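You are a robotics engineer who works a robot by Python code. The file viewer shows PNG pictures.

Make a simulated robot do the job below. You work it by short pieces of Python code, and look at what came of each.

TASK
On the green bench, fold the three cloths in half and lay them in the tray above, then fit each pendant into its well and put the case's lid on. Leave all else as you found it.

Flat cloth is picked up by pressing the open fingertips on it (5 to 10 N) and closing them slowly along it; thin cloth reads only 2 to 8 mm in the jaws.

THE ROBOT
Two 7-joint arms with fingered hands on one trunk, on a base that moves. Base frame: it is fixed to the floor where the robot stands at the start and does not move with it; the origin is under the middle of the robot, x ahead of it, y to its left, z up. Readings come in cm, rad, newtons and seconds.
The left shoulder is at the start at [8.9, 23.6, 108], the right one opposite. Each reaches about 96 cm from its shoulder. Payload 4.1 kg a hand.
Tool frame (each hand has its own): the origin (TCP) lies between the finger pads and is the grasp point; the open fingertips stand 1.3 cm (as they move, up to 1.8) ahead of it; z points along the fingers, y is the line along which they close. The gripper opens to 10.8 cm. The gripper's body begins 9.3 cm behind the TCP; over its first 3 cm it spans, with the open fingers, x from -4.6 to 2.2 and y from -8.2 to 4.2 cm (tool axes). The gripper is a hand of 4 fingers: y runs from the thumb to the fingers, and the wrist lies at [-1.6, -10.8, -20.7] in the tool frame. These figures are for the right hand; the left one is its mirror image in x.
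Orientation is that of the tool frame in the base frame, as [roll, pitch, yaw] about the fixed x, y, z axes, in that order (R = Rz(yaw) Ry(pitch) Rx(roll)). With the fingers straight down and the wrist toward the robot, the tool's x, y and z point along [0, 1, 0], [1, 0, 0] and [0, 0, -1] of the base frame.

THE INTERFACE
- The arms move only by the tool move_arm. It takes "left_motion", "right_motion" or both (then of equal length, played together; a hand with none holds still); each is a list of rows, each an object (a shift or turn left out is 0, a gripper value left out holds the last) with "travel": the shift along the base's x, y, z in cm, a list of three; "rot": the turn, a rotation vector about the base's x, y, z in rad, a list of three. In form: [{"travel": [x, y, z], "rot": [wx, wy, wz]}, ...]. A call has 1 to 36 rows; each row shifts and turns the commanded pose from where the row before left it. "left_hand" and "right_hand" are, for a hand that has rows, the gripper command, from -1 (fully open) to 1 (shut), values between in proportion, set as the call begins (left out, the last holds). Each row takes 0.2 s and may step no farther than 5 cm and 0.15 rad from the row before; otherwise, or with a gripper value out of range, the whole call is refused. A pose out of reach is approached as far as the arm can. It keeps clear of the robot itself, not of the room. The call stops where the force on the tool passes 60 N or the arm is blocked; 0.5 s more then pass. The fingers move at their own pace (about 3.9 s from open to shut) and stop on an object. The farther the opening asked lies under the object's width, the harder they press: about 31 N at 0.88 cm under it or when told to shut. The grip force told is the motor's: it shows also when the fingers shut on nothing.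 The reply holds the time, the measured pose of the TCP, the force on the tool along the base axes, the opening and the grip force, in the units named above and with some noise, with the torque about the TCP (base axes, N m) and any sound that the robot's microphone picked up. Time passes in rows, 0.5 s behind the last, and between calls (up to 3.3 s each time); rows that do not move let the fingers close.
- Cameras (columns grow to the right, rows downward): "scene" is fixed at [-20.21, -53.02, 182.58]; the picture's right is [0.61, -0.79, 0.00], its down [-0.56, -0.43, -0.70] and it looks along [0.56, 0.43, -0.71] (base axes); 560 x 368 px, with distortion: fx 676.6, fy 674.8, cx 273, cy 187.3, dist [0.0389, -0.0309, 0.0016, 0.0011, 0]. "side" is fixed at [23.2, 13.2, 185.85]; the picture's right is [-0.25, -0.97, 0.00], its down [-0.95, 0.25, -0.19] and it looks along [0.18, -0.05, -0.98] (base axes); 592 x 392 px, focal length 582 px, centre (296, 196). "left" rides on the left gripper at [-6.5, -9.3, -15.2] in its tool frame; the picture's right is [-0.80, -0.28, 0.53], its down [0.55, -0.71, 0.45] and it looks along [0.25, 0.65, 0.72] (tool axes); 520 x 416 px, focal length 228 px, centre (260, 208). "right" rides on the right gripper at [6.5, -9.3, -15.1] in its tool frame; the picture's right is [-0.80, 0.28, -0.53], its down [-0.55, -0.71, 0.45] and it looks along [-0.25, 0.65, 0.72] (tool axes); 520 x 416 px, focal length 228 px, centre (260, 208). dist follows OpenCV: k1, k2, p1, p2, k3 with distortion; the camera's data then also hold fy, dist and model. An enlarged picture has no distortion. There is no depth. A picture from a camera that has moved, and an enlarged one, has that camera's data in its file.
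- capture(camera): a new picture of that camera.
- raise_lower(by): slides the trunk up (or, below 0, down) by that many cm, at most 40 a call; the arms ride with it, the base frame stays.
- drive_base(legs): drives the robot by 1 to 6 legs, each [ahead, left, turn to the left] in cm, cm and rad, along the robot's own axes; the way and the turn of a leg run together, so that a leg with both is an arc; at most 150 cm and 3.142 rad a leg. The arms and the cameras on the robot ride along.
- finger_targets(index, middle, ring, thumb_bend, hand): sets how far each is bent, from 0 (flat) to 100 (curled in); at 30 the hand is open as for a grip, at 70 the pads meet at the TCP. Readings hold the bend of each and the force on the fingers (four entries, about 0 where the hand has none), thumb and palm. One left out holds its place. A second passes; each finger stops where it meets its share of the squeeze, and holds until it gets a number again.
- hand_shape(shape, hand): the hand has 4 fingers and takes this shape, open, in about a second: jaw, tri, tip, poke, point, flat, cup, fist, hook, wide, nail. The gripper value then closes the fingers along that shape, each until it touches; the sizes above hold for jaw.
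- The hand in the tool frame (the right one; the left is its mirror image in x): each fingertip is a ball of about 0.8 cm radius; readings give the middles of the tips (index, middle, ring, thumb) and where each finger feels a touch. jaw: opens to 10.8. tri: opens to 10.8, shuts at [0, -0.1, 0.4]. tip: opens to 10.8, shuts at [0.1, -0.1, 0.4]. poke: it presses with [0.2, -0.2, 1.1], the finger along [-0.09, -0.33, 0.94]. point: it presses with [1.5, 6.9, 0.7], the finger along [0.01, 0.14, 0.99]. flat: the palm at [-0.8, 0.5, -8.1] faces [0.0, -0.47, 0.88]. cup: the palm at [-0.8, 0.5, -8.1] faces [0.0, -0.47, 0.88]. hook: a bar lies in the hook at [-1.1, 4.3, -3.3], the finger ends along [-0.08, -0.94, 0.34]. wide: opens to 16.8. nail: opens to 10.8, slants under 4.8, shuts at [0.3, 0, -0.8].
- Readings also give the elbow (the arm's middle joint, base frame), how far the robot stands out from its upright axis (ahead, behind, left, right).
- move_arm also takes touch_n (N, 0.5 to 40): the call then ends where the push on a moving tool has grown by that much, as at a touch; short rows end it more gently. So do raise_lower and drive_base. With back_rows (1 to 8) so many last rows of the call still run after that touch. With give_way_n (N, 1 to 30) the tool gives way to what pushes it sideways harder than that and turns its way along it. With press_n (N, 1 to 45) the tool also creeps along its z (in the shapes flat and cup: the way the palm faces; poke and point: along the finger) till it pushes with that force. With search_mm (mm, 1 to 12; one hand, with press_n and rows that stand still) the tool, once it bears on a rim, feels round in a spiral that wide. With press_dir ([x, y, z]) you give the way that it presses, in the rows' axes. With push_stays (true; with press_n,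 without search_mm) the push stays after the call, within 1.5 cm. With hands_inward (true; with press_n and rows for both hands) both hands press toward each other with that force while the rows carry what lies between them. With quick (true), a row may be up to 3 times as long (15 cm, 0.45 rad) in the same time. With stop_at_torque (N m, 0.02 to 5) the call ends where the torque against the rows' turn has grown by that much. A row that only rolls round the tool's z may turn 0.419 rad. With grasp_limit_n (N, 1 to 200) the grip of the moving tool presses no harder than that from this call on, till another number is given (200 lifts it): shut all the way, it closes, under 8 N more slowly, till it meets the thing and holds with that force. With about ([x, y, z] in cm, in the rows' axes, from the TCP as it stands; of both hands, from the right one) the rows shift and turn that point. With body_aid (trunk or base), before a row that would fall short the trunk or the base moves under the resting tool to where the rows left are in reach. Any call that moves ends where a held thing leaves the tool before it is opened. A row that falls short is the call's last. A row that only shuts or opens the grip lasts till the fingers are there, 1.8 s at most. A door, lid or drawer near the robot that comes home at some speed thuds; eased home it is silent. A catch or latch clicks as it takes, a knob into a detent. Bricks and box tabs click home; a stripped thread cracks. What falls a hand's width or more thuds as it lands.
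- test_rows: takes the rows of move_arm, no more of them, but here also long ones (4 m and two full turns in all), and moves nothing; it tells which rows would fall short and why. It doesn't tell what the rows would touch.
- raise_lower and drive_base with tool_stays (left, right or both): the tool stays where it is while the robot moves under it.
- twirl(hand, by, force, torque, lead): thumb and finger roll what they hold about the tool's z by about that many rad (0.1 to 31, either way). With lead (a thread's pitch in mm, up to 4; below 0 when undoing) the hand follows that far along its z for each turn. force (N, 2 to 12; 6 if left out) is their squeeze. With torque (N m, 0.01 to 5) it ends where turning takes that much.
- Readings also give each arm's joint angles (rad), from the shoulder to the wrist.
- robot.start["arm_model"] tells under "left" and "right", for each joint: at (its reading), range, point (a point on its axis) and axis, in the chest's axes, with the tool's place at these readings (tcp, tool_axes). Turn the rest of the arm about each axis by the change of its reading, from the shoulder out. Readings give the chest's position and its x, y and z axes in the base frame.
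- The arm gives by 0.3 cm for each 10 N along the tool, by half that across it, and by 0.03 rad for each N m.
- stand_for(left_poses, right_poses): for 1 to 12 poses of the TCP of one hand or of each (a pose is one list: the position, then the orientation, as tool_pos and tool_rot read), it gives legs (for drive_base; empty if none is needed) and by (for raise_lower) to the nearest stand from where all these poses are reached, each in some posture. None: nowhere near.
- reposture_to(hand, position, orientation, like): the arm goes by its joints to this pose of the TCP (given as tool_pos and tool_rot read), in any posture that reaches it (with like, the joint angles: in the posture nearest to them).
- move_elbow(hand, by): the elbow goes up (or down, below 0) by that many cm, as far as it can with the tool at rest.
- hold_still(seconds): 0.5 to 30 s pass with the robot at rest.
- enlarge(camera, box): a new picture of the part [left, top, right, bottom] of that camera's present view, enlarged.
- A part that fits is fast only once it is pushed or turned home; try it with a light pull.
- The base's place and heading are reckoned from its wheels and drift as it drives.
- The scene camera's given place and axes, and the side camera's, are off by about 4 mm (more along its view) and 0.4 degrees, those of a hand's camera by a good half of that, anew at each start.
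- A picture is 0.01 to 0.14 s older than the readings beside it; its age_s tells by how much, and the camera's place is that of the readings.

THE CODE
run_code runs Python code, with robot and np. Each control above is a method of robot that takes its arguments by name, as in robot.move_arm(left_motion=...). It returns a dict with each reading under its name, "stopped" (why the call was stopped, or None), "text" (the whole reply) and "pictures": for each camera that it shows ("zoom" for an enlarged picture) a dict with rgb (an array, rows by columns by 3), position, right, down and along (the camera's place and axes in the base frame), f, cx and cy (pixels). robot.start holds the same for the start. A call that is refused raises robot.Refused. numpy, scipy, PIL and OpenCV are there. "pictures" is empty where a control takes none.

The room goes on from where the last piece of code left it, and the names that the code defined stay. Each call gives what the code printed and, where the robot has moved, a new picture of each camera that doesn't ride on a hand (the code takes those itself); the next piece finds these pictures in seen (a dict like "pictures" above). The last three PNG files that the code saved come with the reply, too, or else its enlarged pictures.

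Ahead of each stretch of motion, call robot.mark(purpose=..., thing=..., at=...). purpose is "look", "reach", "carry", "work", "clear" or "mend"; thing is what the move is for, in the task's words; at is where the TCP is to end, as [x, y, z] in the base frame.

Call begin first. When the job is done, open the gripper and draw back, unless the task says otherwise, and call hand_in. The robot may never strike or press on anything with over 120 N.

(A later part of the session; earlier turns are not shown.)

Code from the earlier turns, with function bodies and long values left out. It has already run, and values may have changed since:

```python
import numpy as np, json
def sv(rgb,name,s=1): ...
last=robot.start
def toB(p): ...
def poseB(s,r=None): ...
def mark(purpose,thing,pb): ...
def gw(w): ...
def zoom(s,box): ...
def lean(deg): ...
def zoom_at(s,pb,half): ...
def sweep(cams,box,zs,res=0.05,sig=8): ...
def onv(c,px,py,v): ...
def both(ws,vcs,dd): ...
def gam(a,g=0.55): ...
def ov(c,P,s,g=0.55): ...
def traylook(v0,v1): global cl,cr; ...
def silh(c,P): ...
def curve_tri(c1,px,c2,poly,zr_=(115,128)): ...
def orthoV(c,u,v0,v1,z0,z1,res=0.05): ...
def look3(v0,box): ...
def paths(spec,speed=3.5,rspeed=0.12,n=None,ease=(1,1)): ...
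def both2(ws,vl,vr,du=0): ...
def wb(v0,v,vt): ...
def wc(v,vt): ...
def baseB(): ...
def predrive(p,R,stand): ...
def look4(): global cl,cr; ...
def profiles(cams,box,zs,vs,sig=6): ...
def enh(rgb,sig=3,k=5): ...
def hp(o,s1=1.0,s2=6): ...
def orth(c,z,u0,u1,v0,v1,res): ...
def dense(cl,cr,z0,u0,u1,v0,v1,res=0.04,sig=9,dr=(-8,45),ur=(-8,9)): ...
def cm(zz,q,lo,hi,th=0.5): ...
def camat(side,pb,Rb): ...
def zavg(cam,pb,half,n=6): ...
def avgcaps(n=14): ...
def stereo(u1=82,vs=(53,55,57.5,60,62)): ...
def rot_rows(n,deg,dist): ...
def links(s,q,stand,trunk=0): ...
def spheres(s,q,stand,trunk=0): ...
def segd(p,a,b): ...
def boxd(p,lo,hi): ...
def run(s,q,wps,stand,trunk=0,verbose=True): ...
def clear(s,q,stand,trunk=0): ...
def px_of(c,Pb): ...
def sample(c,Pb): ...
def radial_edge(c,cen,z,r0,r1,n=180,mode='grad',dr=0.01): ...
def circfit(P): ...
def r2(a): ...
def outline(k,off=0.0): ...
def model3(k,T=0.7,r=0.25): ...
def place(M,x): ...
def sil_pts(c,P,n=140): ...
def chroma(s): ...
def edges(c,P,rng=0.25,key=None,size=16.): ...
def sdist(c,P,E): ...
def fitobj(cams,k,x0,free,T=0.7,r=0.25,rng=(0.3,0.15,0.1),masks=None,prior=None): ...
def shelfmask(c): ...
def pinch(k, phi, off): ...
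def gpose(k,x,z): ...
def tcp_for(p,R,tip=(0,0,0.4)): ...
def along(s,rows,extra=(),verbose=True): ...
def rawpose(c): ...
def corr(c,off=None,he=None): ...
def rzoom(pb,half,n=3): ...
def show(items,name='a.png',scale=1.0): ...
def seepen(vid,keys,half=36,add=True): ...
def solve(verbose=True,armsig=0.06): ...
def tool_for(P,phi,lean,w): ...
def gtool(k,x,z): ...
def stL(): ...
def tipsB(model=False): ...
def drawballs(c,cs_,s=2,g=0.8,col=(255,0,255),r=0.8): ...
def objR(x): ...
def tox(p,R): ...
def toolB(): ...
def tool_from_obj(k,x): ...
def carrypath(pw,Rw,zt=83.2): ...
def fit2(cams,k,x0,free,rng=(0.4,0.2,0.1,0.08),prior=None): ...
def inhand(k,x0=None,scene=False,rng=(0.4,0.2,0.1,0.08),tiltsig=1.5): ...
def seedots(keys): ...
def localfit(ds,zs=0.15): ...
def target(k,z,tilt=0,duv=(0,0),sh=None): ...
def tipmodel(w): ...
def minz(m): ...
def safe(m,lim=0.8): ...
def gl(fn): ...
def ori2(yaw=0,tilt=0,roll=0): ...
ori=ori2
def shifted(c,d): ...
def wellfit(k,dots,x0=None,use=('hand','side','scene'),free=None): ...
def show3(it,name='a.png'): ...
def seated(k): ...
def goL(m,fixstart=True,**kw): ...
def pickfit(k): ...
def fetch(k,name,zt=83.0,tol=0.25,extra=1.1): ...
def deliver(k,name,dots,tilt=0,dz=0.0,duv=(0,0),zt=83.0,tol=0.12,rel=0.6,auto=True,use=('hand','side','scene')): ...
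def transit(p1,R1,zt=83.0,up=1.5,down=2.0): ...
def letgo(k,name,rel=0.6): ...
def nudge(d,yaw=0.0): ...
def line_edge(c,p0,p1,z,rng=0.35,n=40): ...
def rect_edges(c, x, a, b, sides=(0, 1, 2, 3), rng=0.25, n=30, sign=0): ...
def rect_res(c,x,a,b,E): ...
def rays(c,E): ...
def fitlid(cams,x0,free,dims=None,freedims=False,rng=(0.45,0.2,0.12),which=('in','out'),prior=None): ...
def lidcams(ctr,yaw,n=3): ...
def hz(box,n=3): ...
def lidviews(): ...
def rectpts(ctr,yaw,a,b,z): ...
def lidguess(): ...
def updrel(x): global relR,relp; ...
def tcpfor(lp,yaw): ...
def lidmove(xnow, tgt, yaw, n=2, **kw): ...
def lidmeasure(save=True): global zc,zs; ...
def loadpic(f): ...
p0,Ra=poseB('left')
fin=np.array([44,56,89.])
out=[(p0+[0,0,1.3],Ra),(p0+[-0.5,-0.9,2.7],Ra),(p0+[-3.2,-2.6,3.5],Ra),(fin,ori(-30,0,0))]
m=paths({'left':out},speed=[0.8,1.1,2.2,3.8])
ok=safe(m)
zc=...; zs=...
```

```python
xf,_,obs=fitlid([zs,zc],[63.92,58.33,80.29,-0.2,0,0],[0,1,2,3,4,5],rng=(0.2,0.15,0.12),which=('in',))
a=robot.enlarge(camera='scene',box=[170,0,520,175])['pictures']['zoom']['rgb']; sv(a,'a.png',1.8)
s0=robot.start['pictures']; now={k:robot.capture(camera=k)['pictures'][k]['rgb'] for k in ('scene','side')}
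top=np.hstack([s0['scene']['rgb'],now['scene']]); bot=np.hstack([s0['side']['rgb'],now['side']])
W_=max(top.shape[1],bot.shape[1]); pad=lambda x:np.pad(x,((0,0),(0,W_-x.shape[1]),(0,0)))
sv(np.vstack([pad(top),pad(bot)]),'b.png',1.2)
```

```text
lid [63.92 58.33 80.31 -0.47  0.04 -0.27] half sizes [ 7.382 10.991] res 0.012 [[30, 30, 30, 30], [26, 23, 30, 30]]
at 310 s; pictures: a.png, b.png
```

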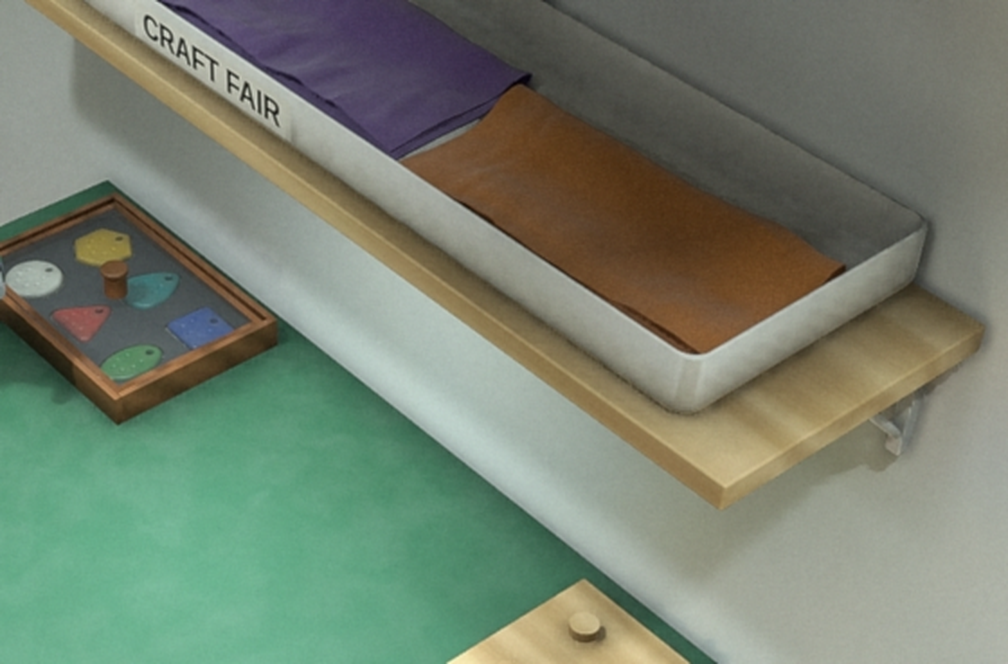

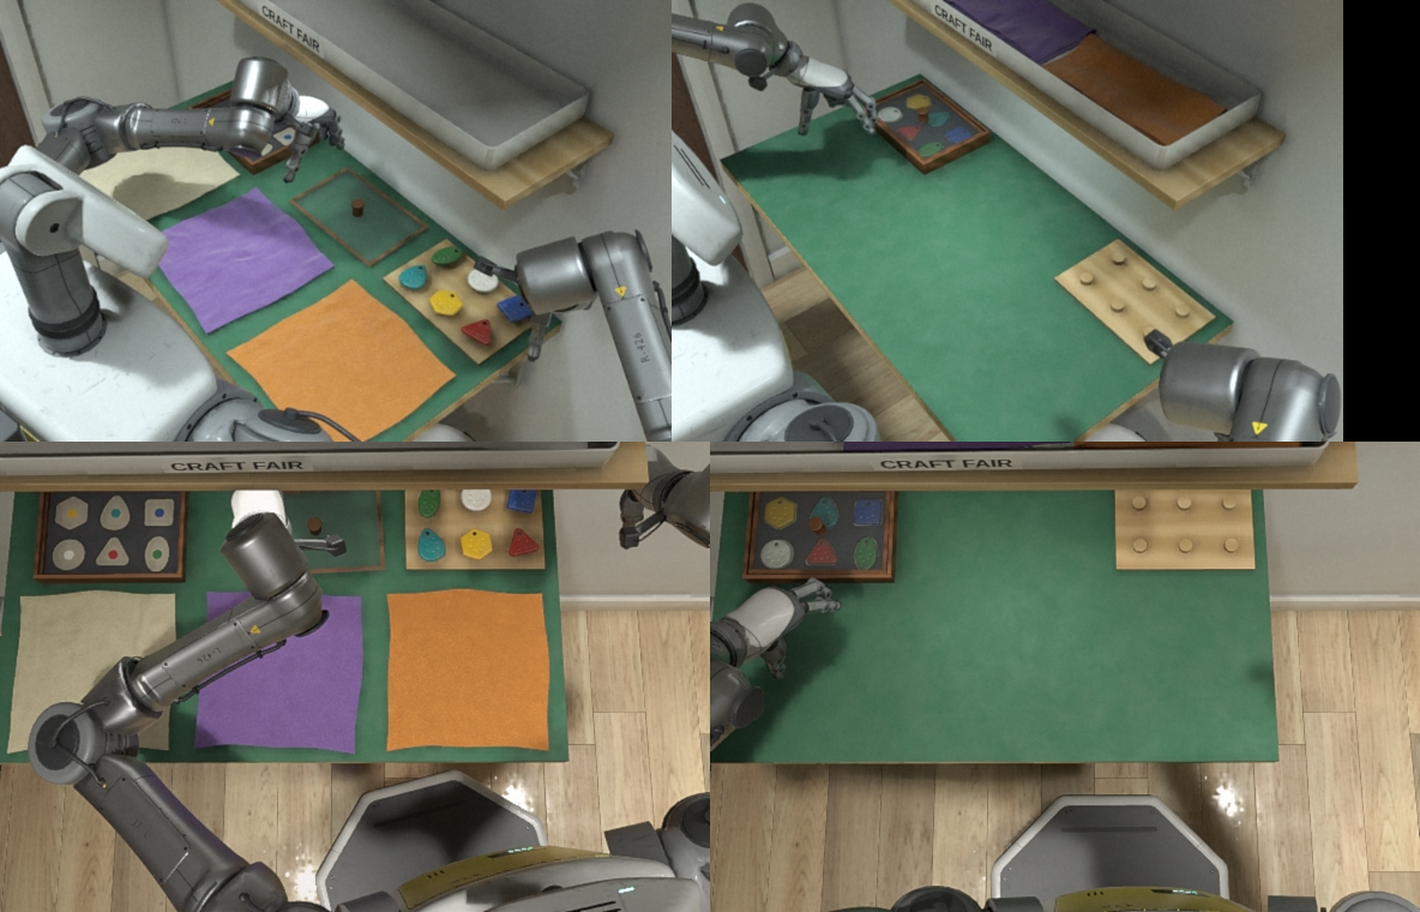

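```python
zs_=[robot.enlarge(camera='side',box=[0,0,200,60])['pictures']['zoom']['rgb'] for i in range(4)]
sv(np.clip((np.mean(zs_,0)/255.)**0.7,0,1)*255,'a.png',2)
print(last['left_width'],last['right_width'])
```

```text
10.54 10.63
at 310 s; pictures: a.png
```

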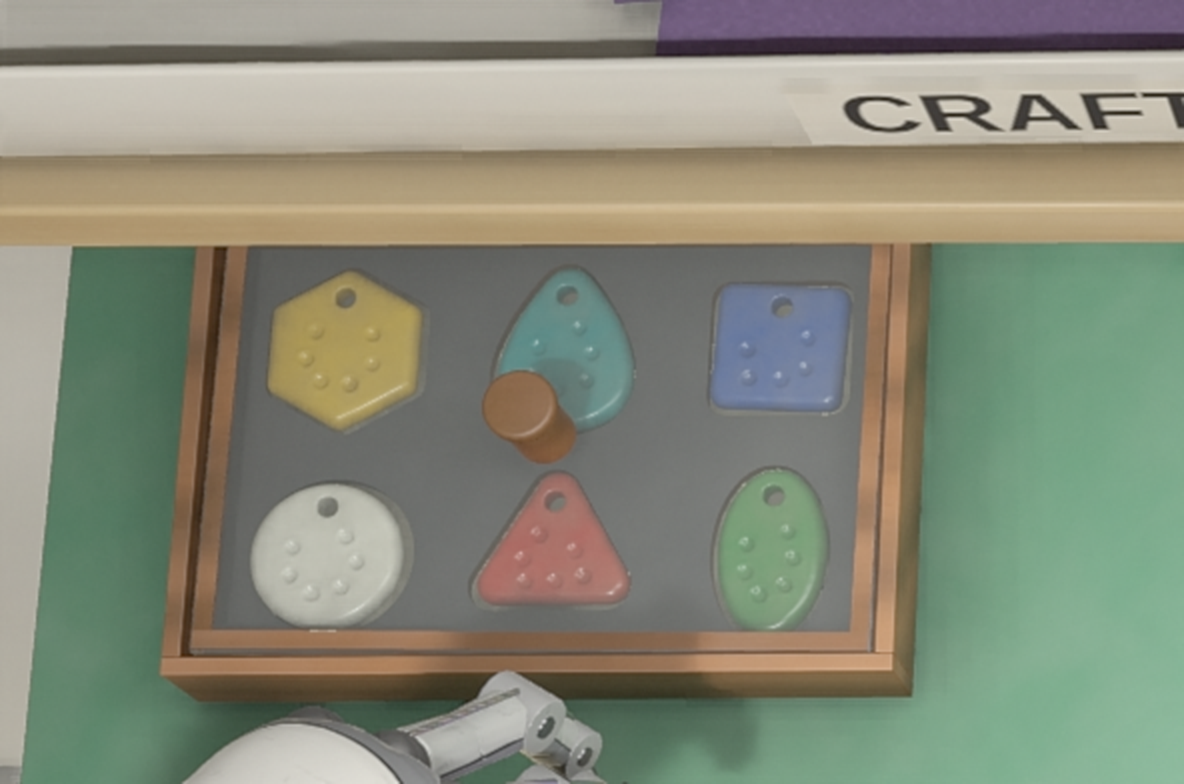

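Request:
hand_in()

```text
Handed in.
```

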